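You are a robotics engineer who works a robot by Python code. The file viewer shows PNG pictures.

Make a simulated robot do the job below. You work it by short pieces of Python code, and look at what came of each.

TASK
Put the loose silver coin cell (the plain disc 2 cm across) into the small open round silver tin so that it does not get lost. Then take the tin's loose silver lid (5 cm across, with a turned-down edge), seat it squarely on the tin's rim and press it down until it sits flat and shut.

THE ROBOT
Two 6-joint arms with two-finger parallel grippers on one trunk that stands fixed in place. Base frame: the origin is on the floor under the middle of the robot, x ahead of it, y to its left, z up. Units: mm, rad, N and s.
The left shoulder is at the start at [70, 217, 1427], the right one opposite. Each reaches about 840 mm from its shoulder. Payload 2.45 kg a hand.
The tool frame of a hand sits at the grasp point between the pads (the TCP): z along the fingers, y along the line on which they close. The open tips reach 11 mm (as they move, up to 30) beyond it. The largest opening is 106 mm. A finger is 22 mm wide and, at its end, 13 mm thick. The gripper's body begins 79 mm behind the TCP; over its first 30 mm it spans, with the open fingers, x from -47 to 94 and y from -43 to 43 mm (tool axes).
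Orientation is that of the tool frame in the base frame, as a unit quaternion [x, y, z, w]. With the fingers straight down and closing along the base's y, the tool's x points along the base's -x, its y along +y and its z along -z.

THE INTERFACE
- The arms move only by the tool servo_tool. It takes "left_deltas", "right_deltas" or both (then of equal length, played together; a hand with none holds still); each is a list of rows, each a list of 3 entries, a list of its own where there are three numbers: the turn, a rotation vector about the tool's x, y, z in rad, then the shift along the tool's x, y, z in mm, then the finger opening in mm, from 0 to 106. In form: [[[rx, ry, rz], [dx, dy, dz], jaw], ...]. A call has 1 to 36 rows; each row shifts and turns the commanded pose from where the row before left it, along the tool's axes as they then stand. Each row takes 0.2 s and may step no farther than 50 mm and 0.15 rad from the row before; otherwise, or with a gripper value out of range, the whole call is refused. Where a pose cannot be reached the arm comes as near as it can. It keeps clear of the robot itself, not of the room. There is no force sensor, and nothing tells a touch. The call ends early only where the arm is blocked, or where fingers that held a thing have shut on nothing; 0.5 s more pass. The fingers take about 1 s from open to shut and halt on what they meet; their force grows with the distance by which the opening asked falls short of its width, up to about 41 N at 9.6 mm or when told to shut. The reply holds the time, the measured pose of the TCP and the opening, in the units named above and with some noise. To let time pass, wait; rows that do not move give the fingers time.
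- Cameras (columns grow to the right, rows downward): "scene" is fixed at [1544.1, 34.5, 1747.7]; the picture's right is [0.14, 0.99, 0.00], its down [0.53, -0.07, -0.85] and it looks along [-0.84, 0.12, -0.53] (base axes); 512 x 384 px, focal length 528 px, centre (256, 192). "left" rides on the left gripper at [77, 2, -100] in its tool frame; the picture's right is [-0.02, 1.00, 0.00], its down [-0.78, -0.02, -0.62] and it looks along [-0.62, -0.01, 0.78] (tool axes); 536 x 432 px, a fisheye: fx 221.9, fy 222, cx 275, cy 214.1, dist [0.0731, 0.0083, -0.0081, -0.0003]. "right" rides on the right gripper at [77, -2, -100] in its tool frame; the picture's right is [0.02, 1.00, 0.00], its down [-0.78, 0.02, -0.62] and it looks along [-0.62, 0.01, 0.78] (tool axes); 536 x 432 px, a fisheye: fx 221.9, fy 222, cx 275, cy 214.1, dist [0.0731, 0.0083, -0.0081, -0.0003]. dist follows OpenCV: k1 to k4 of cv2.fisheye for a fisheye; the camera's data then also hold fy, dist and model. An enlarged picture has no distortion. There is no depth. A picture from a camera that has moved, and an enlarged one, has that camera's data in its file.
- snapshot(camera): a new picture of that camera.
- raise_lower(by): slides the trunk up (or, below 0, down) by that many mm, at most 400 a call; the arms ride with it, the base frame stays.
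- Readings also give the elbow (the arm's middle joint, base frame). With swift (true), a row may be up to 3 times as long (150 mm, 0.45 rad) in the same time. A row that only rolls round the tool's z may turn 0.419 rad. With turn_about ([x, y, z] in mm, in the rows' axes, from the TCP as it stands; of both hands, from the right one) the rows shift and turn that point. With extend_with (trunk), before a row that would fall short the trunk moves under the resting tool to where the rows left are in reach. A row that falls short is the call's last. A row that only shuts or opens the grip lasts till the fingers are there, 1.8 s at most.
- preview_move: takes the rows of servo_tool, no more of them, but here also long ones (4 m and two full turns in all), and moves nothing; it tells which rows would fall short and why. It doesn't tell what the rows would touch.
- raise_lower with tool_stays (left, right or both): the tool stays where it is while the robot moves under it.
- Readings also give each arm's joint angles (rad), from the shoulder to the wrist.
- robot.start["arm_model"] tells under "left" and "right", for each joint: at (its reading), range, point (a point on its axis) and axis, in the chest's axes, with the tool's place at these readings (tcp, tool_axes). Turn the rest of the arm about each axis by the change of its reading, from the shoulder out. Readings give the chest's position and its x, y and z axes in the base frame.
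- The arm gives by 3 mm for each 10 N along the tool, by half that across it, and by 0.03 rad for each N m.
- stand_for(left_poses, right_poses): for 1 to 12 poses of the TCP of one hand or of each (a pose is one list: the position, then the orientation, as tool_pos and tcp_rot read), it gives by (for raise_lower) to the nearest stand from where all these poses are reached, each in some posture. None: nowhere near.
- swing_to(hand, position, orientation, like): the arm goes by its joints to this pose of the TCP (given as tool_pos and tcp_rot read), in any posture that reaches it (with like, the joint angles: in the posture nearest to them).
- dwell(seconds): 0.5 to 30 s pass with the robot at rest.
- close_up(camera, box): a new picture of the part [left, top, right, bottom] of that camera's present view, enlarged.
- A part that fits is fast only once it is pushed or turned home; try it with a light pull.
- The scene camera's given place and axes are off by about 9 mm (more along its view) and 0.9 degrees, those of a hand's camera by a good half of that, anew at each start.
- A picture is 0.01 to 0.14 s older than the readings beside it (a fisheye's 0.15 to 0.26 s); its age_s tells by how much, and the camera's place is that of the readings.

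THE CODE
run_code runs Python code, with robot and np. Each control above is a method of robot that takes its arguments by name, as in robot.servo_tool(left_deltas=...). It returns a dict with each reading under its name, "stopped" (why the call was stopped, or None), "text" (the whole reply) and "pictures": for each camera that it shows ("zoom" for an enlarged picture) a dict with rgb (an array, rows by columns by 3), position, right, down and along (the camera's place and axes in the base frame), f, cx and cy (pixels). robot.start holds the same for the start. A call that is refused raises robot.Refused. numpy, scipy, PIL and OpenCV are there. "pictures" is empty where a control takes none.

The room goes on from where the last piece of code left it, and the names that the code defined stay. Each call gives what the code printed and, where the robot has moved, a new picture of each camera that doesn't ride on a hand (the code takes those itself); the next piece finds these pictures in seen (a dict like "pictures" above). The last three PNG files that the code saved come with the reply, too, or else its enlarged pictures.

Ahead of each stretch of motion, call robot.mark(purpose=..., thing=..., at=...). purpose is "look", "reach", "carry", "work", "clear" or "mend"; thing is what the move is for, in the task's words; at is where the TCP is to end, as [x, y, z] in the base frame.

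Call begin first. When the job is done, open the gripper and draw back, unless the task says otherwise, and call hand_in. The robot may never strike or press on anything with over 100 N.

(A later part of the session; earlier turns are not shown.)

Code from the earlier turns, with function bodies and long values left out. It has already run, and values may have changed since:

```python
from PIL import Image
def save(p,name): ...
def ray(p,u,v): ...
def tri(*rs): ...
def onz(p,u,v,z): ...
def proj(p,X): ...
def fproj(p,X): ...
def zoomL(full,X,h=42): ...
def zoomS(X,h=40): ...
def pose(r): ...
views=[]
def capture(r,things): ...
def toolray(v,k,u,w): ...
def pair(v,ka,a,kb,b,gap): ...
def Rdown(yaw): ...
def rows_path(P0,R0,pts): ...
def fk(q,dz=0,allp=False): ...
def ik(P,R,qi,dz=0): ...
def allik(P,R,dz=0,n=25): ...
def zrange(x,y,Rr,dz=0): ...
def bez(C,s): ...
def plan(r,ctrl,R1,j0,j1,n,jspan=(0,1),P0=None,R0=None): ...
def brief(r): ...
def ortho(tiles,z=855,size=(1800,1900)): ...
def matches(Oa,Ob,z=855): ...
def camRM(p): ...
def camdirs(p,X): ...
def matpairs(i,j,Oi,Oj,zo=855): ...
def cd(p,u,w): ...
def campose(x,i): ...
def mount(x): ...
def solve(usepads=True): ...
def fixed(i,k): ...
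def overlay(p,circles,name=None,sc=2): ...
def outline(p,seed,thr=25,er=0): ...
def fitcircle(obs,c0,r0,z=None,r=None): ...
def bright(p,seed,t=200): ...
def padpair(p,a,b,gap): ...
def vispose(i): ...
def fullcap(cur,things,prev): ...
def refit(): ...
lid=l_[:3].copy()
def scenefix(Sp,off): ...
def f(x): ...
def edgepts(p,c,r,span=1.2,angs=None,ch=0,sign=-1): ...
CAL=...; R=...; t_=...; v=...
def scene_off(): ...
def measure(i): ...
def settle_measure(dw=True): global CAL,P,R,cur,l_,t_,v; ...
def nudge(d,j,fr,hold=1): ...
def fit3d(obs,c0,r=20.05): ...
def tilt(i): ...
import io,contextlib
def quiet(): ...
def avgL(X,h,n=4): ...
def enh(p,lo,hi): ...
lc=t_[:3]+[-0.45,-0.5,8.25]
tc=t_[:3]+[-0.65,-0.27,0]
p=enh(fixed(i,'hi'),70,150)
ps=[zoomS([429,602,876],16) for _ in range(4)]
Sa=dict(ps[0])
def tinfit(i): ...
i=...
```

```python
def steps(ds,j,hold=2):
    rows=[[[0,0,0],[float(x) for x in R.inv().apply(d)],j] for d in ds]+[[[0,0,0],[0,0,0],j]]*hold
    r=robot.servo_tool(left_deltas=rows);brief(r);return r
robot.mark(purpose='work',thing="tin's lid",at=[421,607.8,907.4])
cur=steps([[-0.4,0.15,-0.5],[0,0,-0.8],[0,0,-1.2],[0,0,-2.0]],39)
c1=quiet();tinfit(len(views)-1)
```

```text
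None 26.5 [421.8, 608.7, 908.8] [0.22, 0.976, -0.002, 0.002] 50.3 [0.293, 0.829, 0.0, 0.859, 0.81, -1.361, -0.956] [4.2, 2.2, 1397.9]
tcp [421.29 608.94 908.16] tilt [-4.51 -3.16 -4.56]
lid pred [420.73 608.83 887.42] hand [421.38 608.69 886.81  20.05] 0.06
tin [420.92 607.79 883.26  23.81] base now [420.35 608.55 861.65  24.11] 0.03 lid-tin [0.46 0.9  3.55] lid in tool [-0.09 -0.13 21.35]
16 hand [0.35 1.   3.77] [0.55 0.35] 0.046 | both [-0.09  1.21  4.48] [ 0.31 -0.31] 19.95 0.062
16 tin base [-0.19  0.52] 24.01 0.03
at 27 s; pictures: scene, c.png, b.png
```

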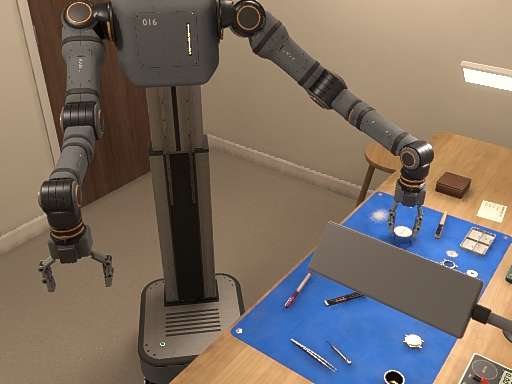

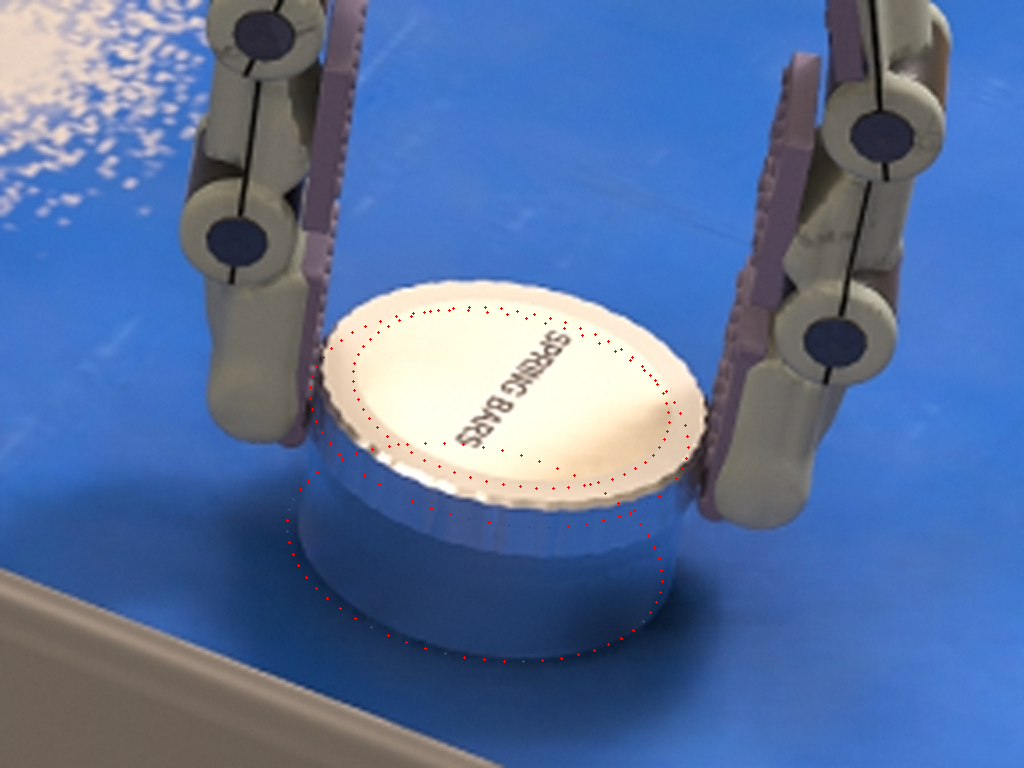

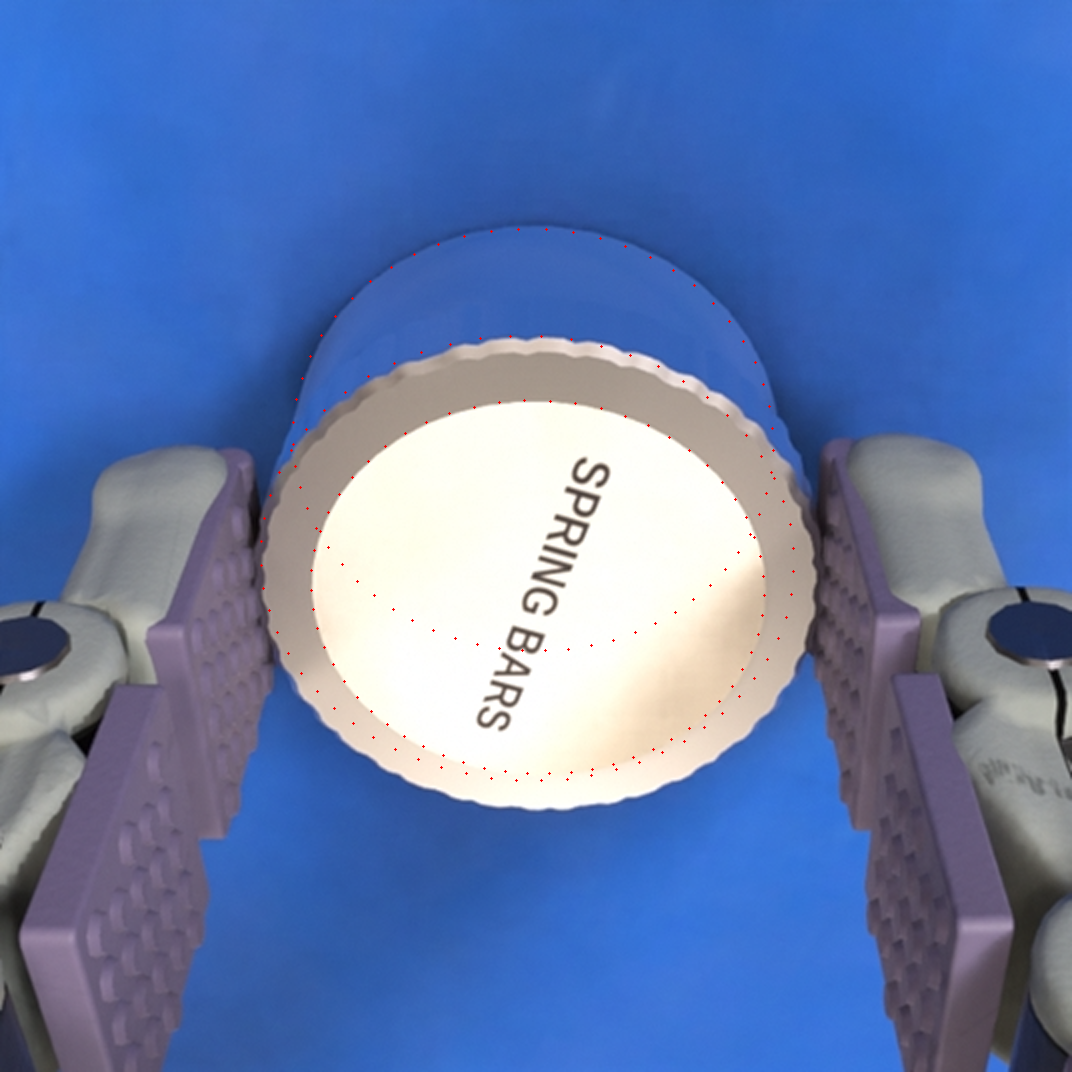

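```python
robot.mark(purpose='work',thing="tin's lid",at=[421.3,608.9,904.5])
cur=steps([[0,0,-2.0]]*6,39)
c1=quiet();tinfit(len(views)-1)
```

```text
None 28.2 [421.0, 608.7, 905.1] [0.22, 0.975, 0.0, 0.002] 50.3 [0.33, 0.81, 0.0, 0.805, 0.784, -1.346, -0.984] [1.5, -1.3, 1396.6]
tcp [421.32 608.8  904.49] tilt [ 0.   -5.04 -7.03]
lid pred [420.8  608.79 883.75] hand [421.61 608.56 882.87  20.05] 0.07
tin [420.96 607.76 883.24  23.8 ] base now [420.72 608.73 861.65  24.1 ] 0.12 lid-tin [ 0.65  0.8  -0.37] lid in tool [-0.27 -0.14 21.62]
17 hand [0.42 0.94 0.  ] [0.86 0.11] 0.054 | both [-0.02  1.15  0.78] [ 0.27 -0.4 ] 19.93 0.057
17 tin base [0.13 1.25] 23.95 0.02
at 28 s; pictures: scene, c.png, b.png
```

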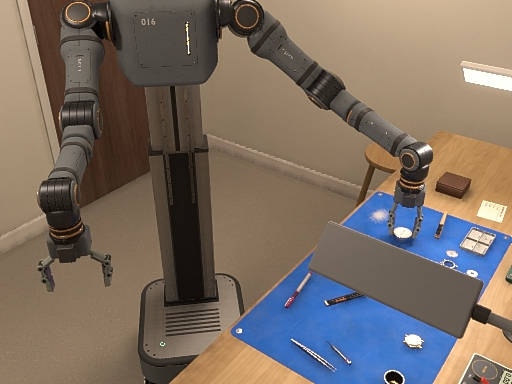

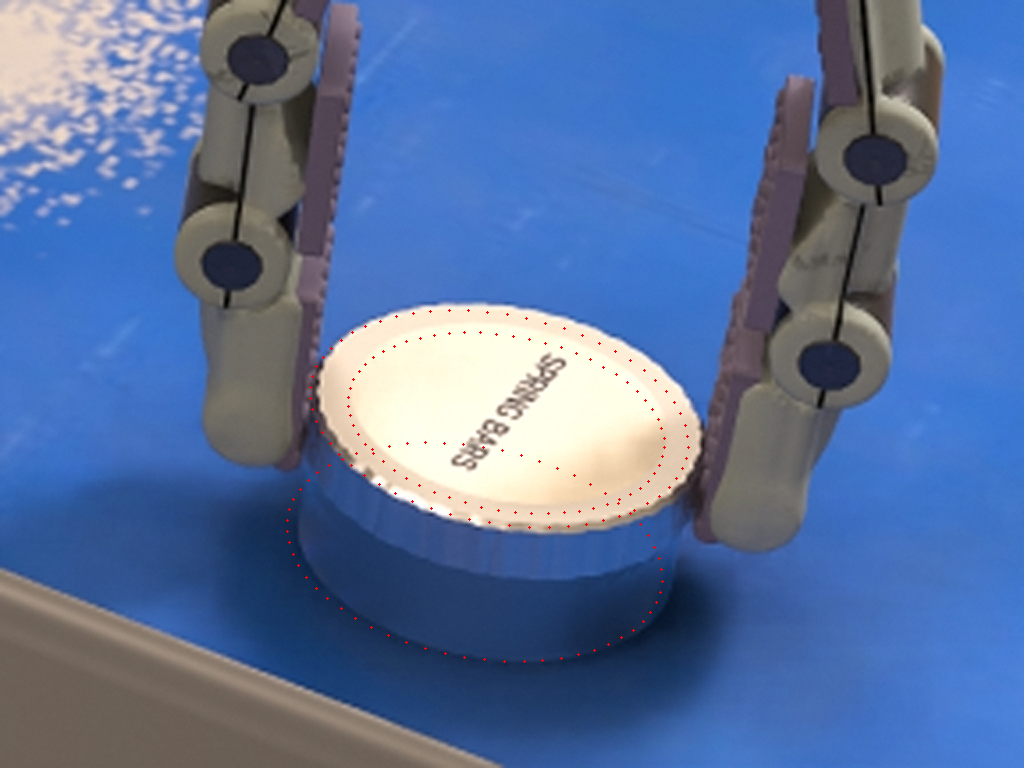

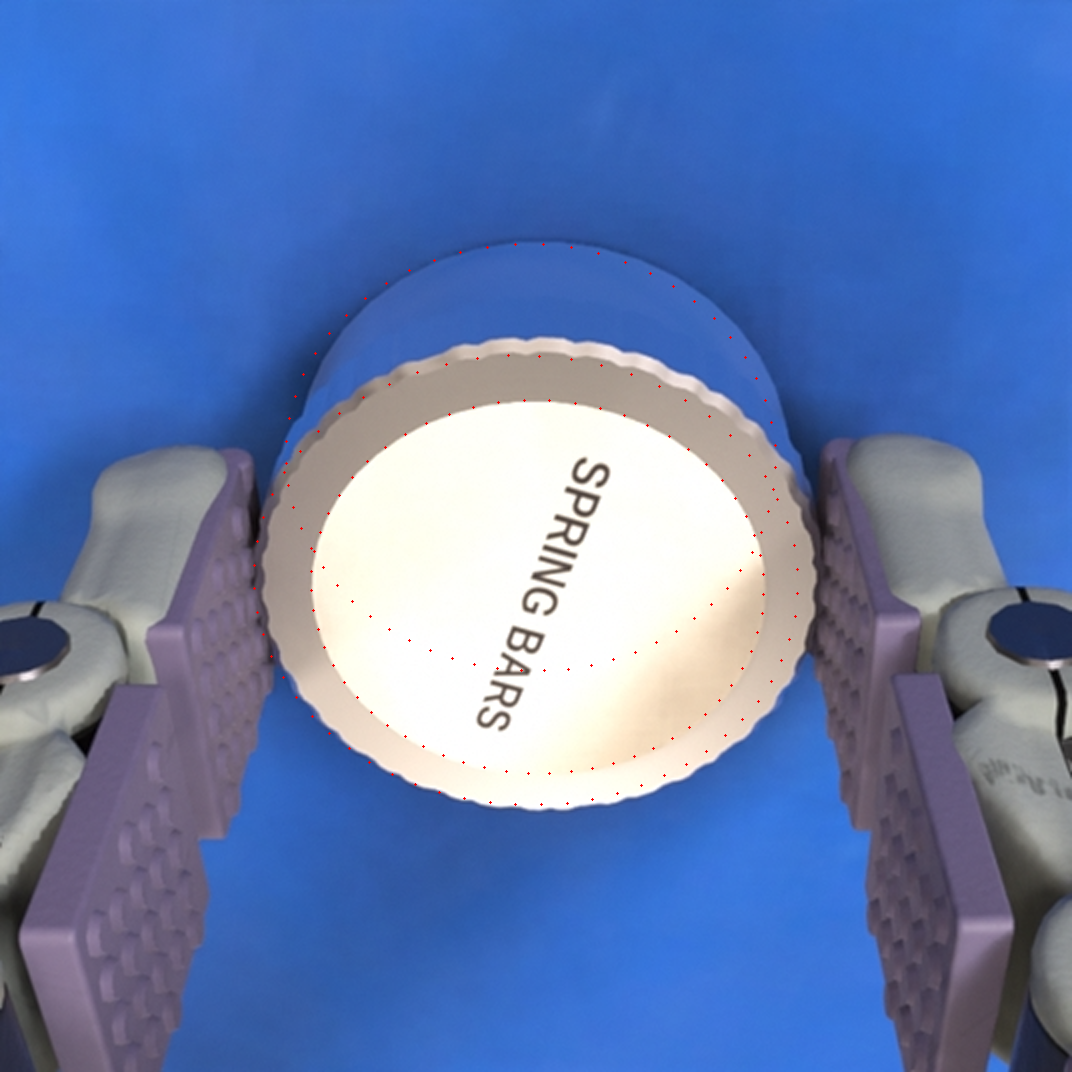

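```python
robot.mark(purpose='work',thing="tin's lid",at=[421.3,608.8,908.5])
Sdown=v['S'];Hdown=v['lid']
cur=steps([[0,0,3.0],[0,0,4.0],[0,0,3.5],[0,0,2.5]],39)
c1=quiet();tinfit(len(views)-1)
Image.fromarray(np.vstack([np.hstack([Sdown['rgb'],v['S']['rgb']]),np.hstack([Hdown['rgb'][:420,:512],v['lid']['rgb'][:420,:512]])])).save('a.png')
```

```text
None 29.5 [423.3, 608.5, 908.1] [0.219, 0.976, -0.001, 0.002] 50.3 [0.293, 0.829, 0.0, 0.86, 0.808, -1.363, -0.955] [4.2, 2.4, 1397.0]
tcp [422.35 608.72 907.52] tilt [-3.09 -2.6  -5.7 ]
lid pred [421.78 608.64 886.78] hand [422.71 608.32 885.7   20.05] 0.06
tin [421.04 607.72 883.25  23.79] base now [422.37 608.36 861.66  24.09] 0.17 lid-tin [1.67 0.59 2.46] lid in tool [-0.42 -0.18 21.82]
18 hand [1.53 0.7  2.71] [0.62 0.22] 0.041 | both [1.45 0.91 2.91] [2.   0.25] 20.18 0.256
18 tin base [-1.18  0.05] 23.72 0.71
at 30 s; pictures: scene, c.png, b.png, a.png
```

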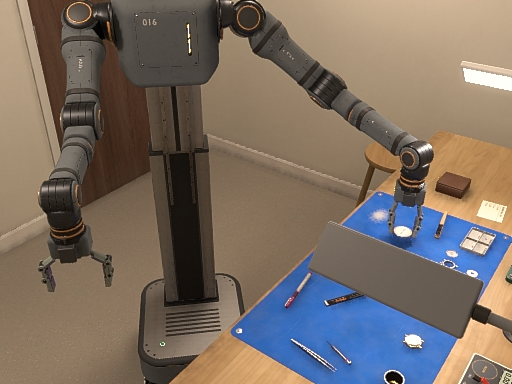

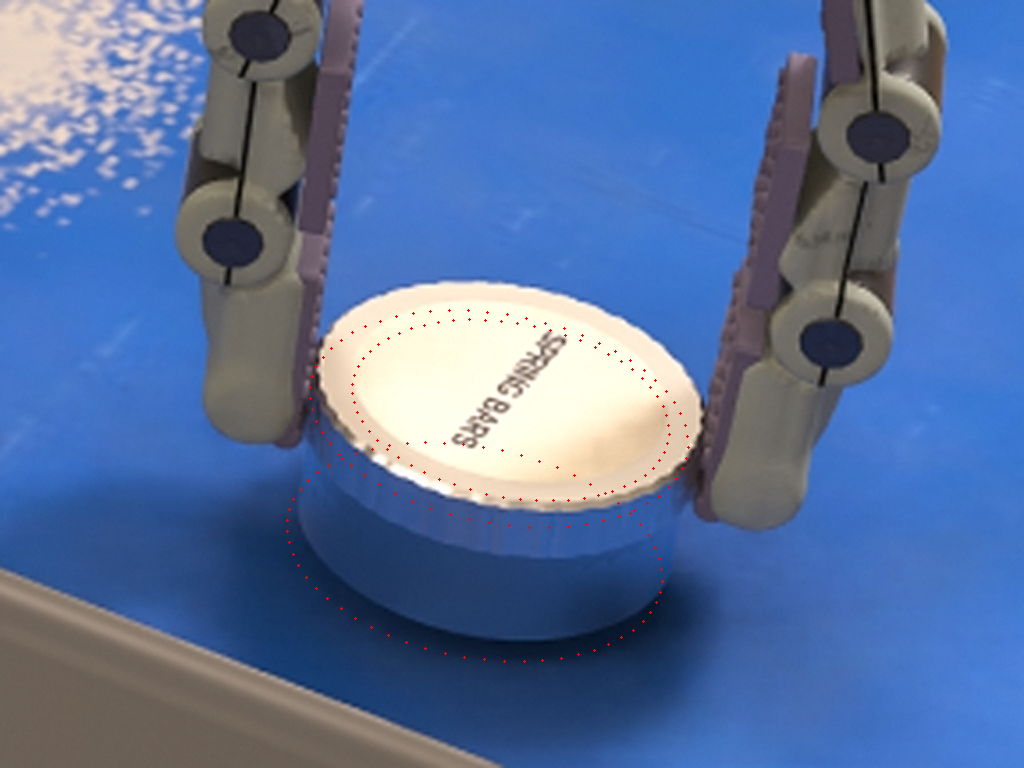

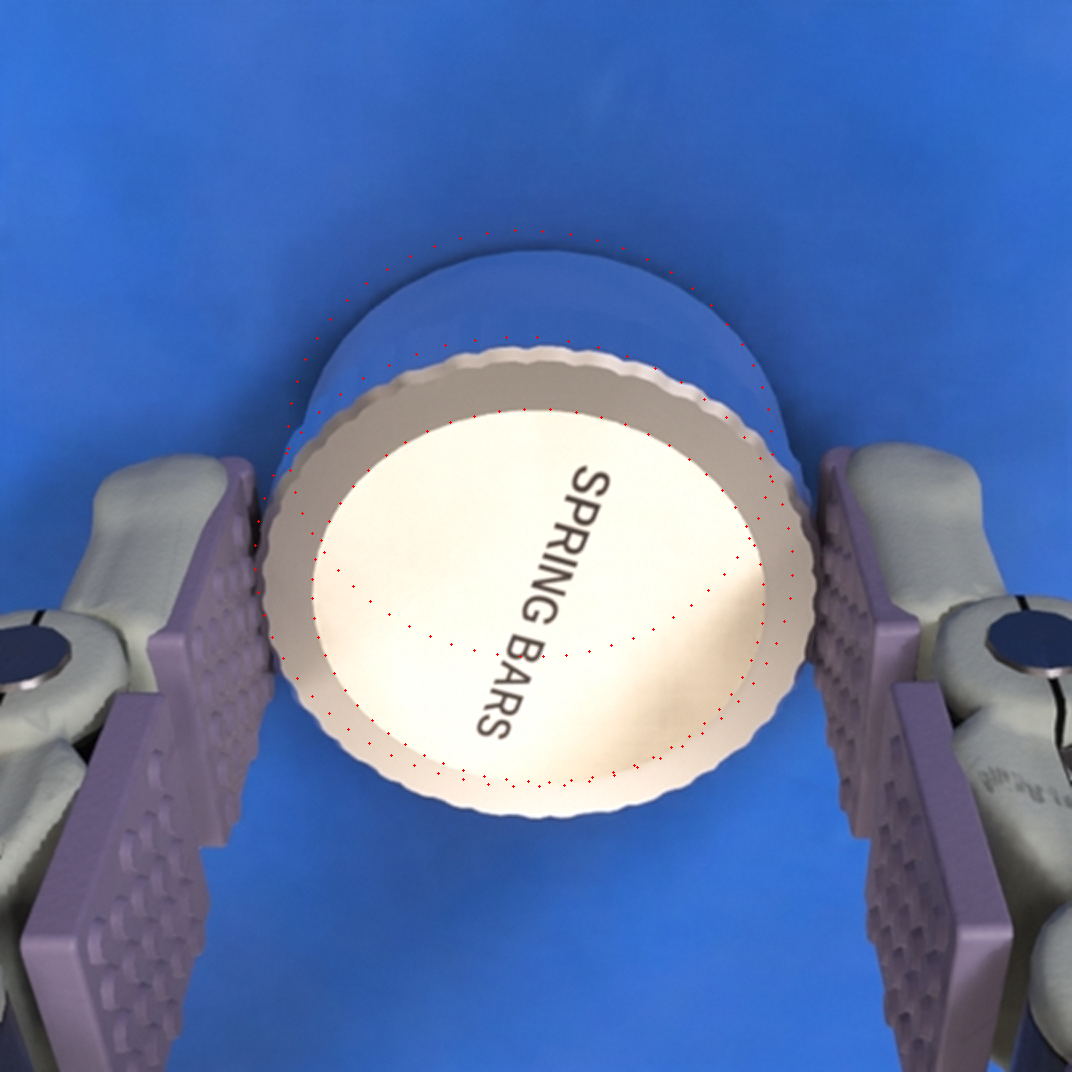

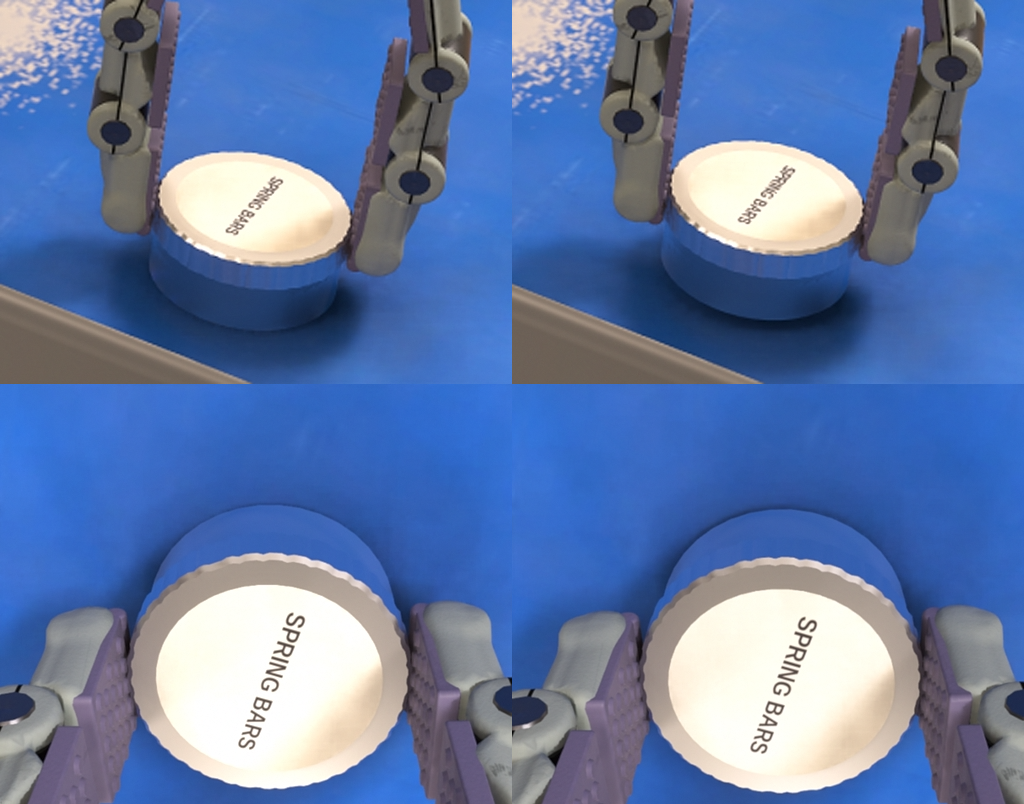

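```python
robot.mark(purpose='carry',thing="closed tin",at=[421.5,608.8,904.5])
cur=steps([[0,0,-2.2],[0,0,-2.2],[0,0,-1.3]],39,hold=0)
P,R=pose(cur)
goal=np.array([412,575,995.])
robot.mark(purpose='clear',thing="closed tin",at=[float(x) for x in goal])
rows=[[[0,0,0],[0,0,0],68]]+plan(cur,[P+[0,0,60],goal],R,68,80,8)
t=robot.preview_move(left_deltas=rows)['text'];print(t)
if 'every row' in t:
    cur=robot.servo_tool(left_deltas=rows);brief(cur)
    cur=robot.dwell(seconds=0.6);P,R=pose(cur)
    v=fullcap(cur,dict(lid=(t_[:3]+[8,-4,0],42),pw=(lid+[0,-20,0],60)),[1,5])
    with contextlib.redirect_stdout(io.StringIO()):
        CAL=solve(True);l_,t_=refit()
    v['S']=zoomS([429,602,878],24);i=len(views)-1
    p=fixed(i,'lid');Sx=scenefix(v['S'],scene_off());c=t_[:3]+[0.3,1.2,0.8]
    b=fit3d([(p,edgepts(p,c,20,span=2,sign=0,ch=2)),(Sx,edgepts(Sx,c,20,span=2,sign=0,ch=2))],c,None)
    print(b[0]-t_[:3],b[1:],CAL[6])
    overlay(Sx,[(b[0],b[2]),([*b[0][:2],CAL[6]],24)],'a.png');overlay(p,[(b[0],b[2]),([*b[0][:2],CAL[6]],24)],'b.png')
    save(robot.close_up(camera='scene',box=[350,180,510,300])['pictures']['zoom'],'c.png')
```

```text
None 30.5 [421.7, 607.9, 905.7] [0.219, 0.976, -0.001, 0.002] 50.3 [0.304, 0.82, 0.0, 0.84, 0.799, -1.353, -0.967] [2.9, 0.3, 1397.8]
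every row is in reach
None 33.2 [412.4, 575.5, 992.7] [0.219, 0.976, -0.001, 0.001] 80.5 [0.017, 1.08, 0.0, 1.323, 1.089, -1.468, -0.661] [4.8, 1.8, 1397.5]
pair 1 19 408 [268.7  469.13 855.  ] [611.48 793.71 855.  ]
pair 5 19 445 [245.64 475.49 855.  ] [476.72 810.84 855.  ]
[-0.15  0.76  1.37] (array([ 0.34, -0.3 ]), np.float64(19.962384418917942), 0.046) 861.7316705322943
at 34 s; pictures: scene, a.png, b.png, c.png
```

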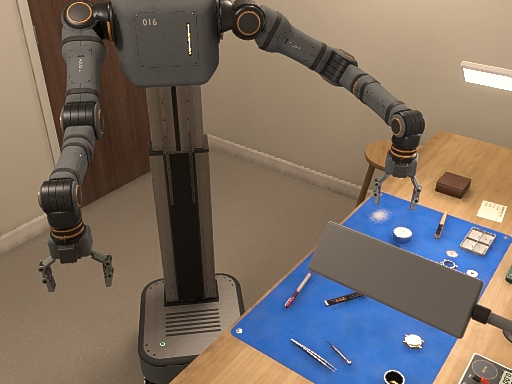

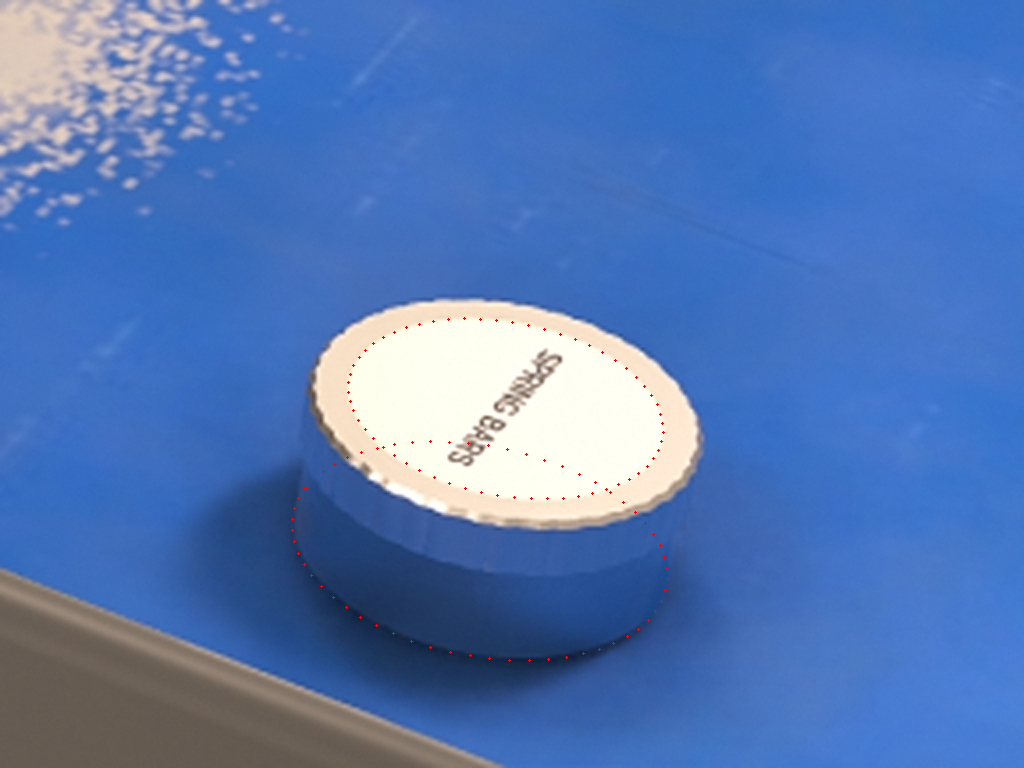

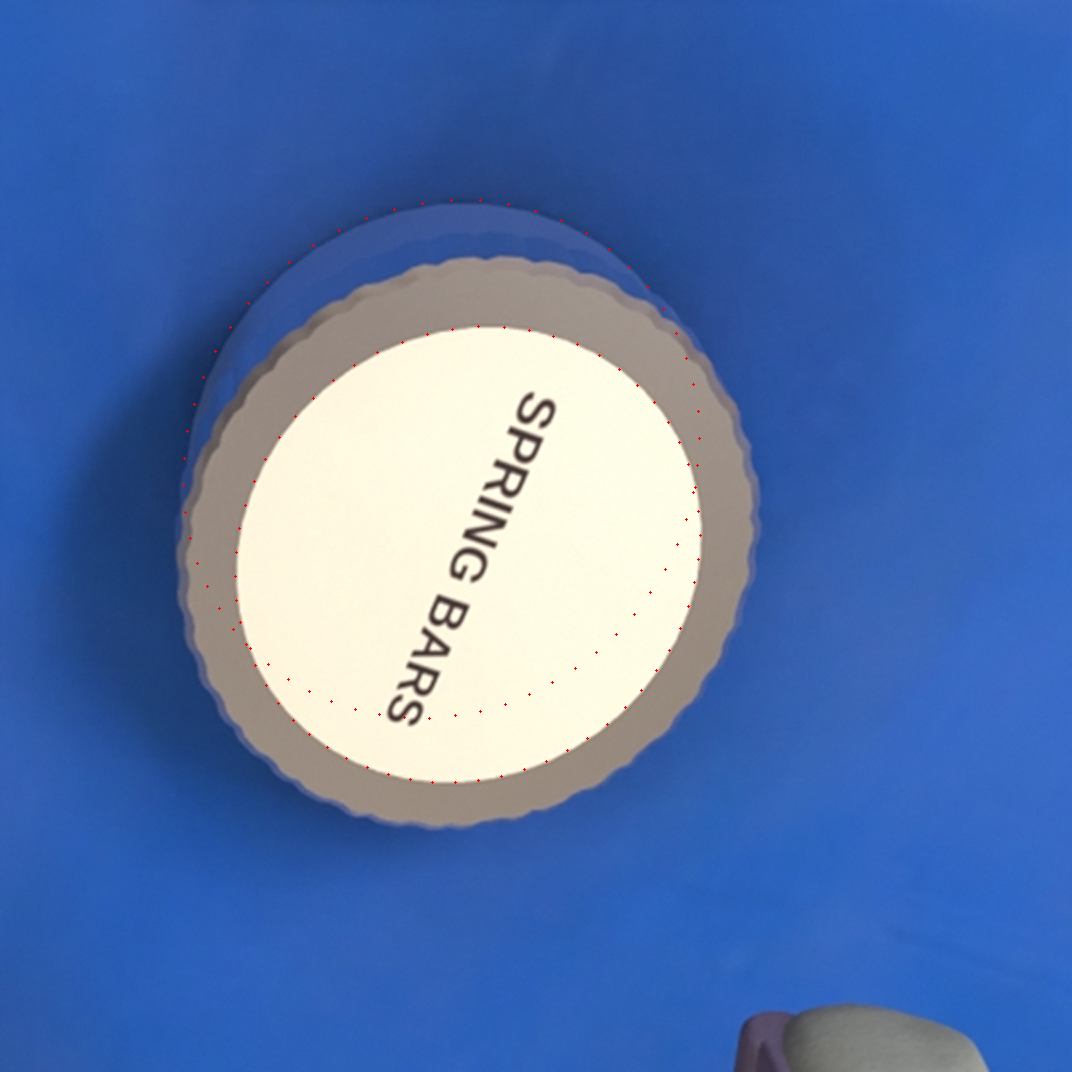

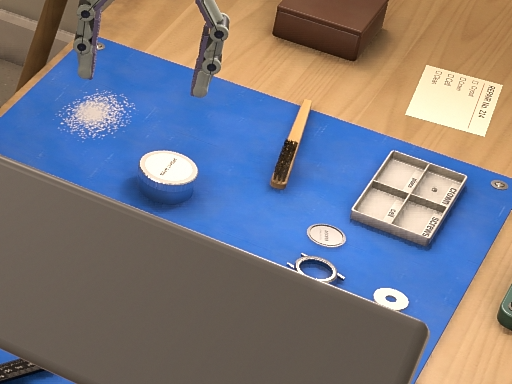

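Request:
hand_in()

```text
Handed in.
```

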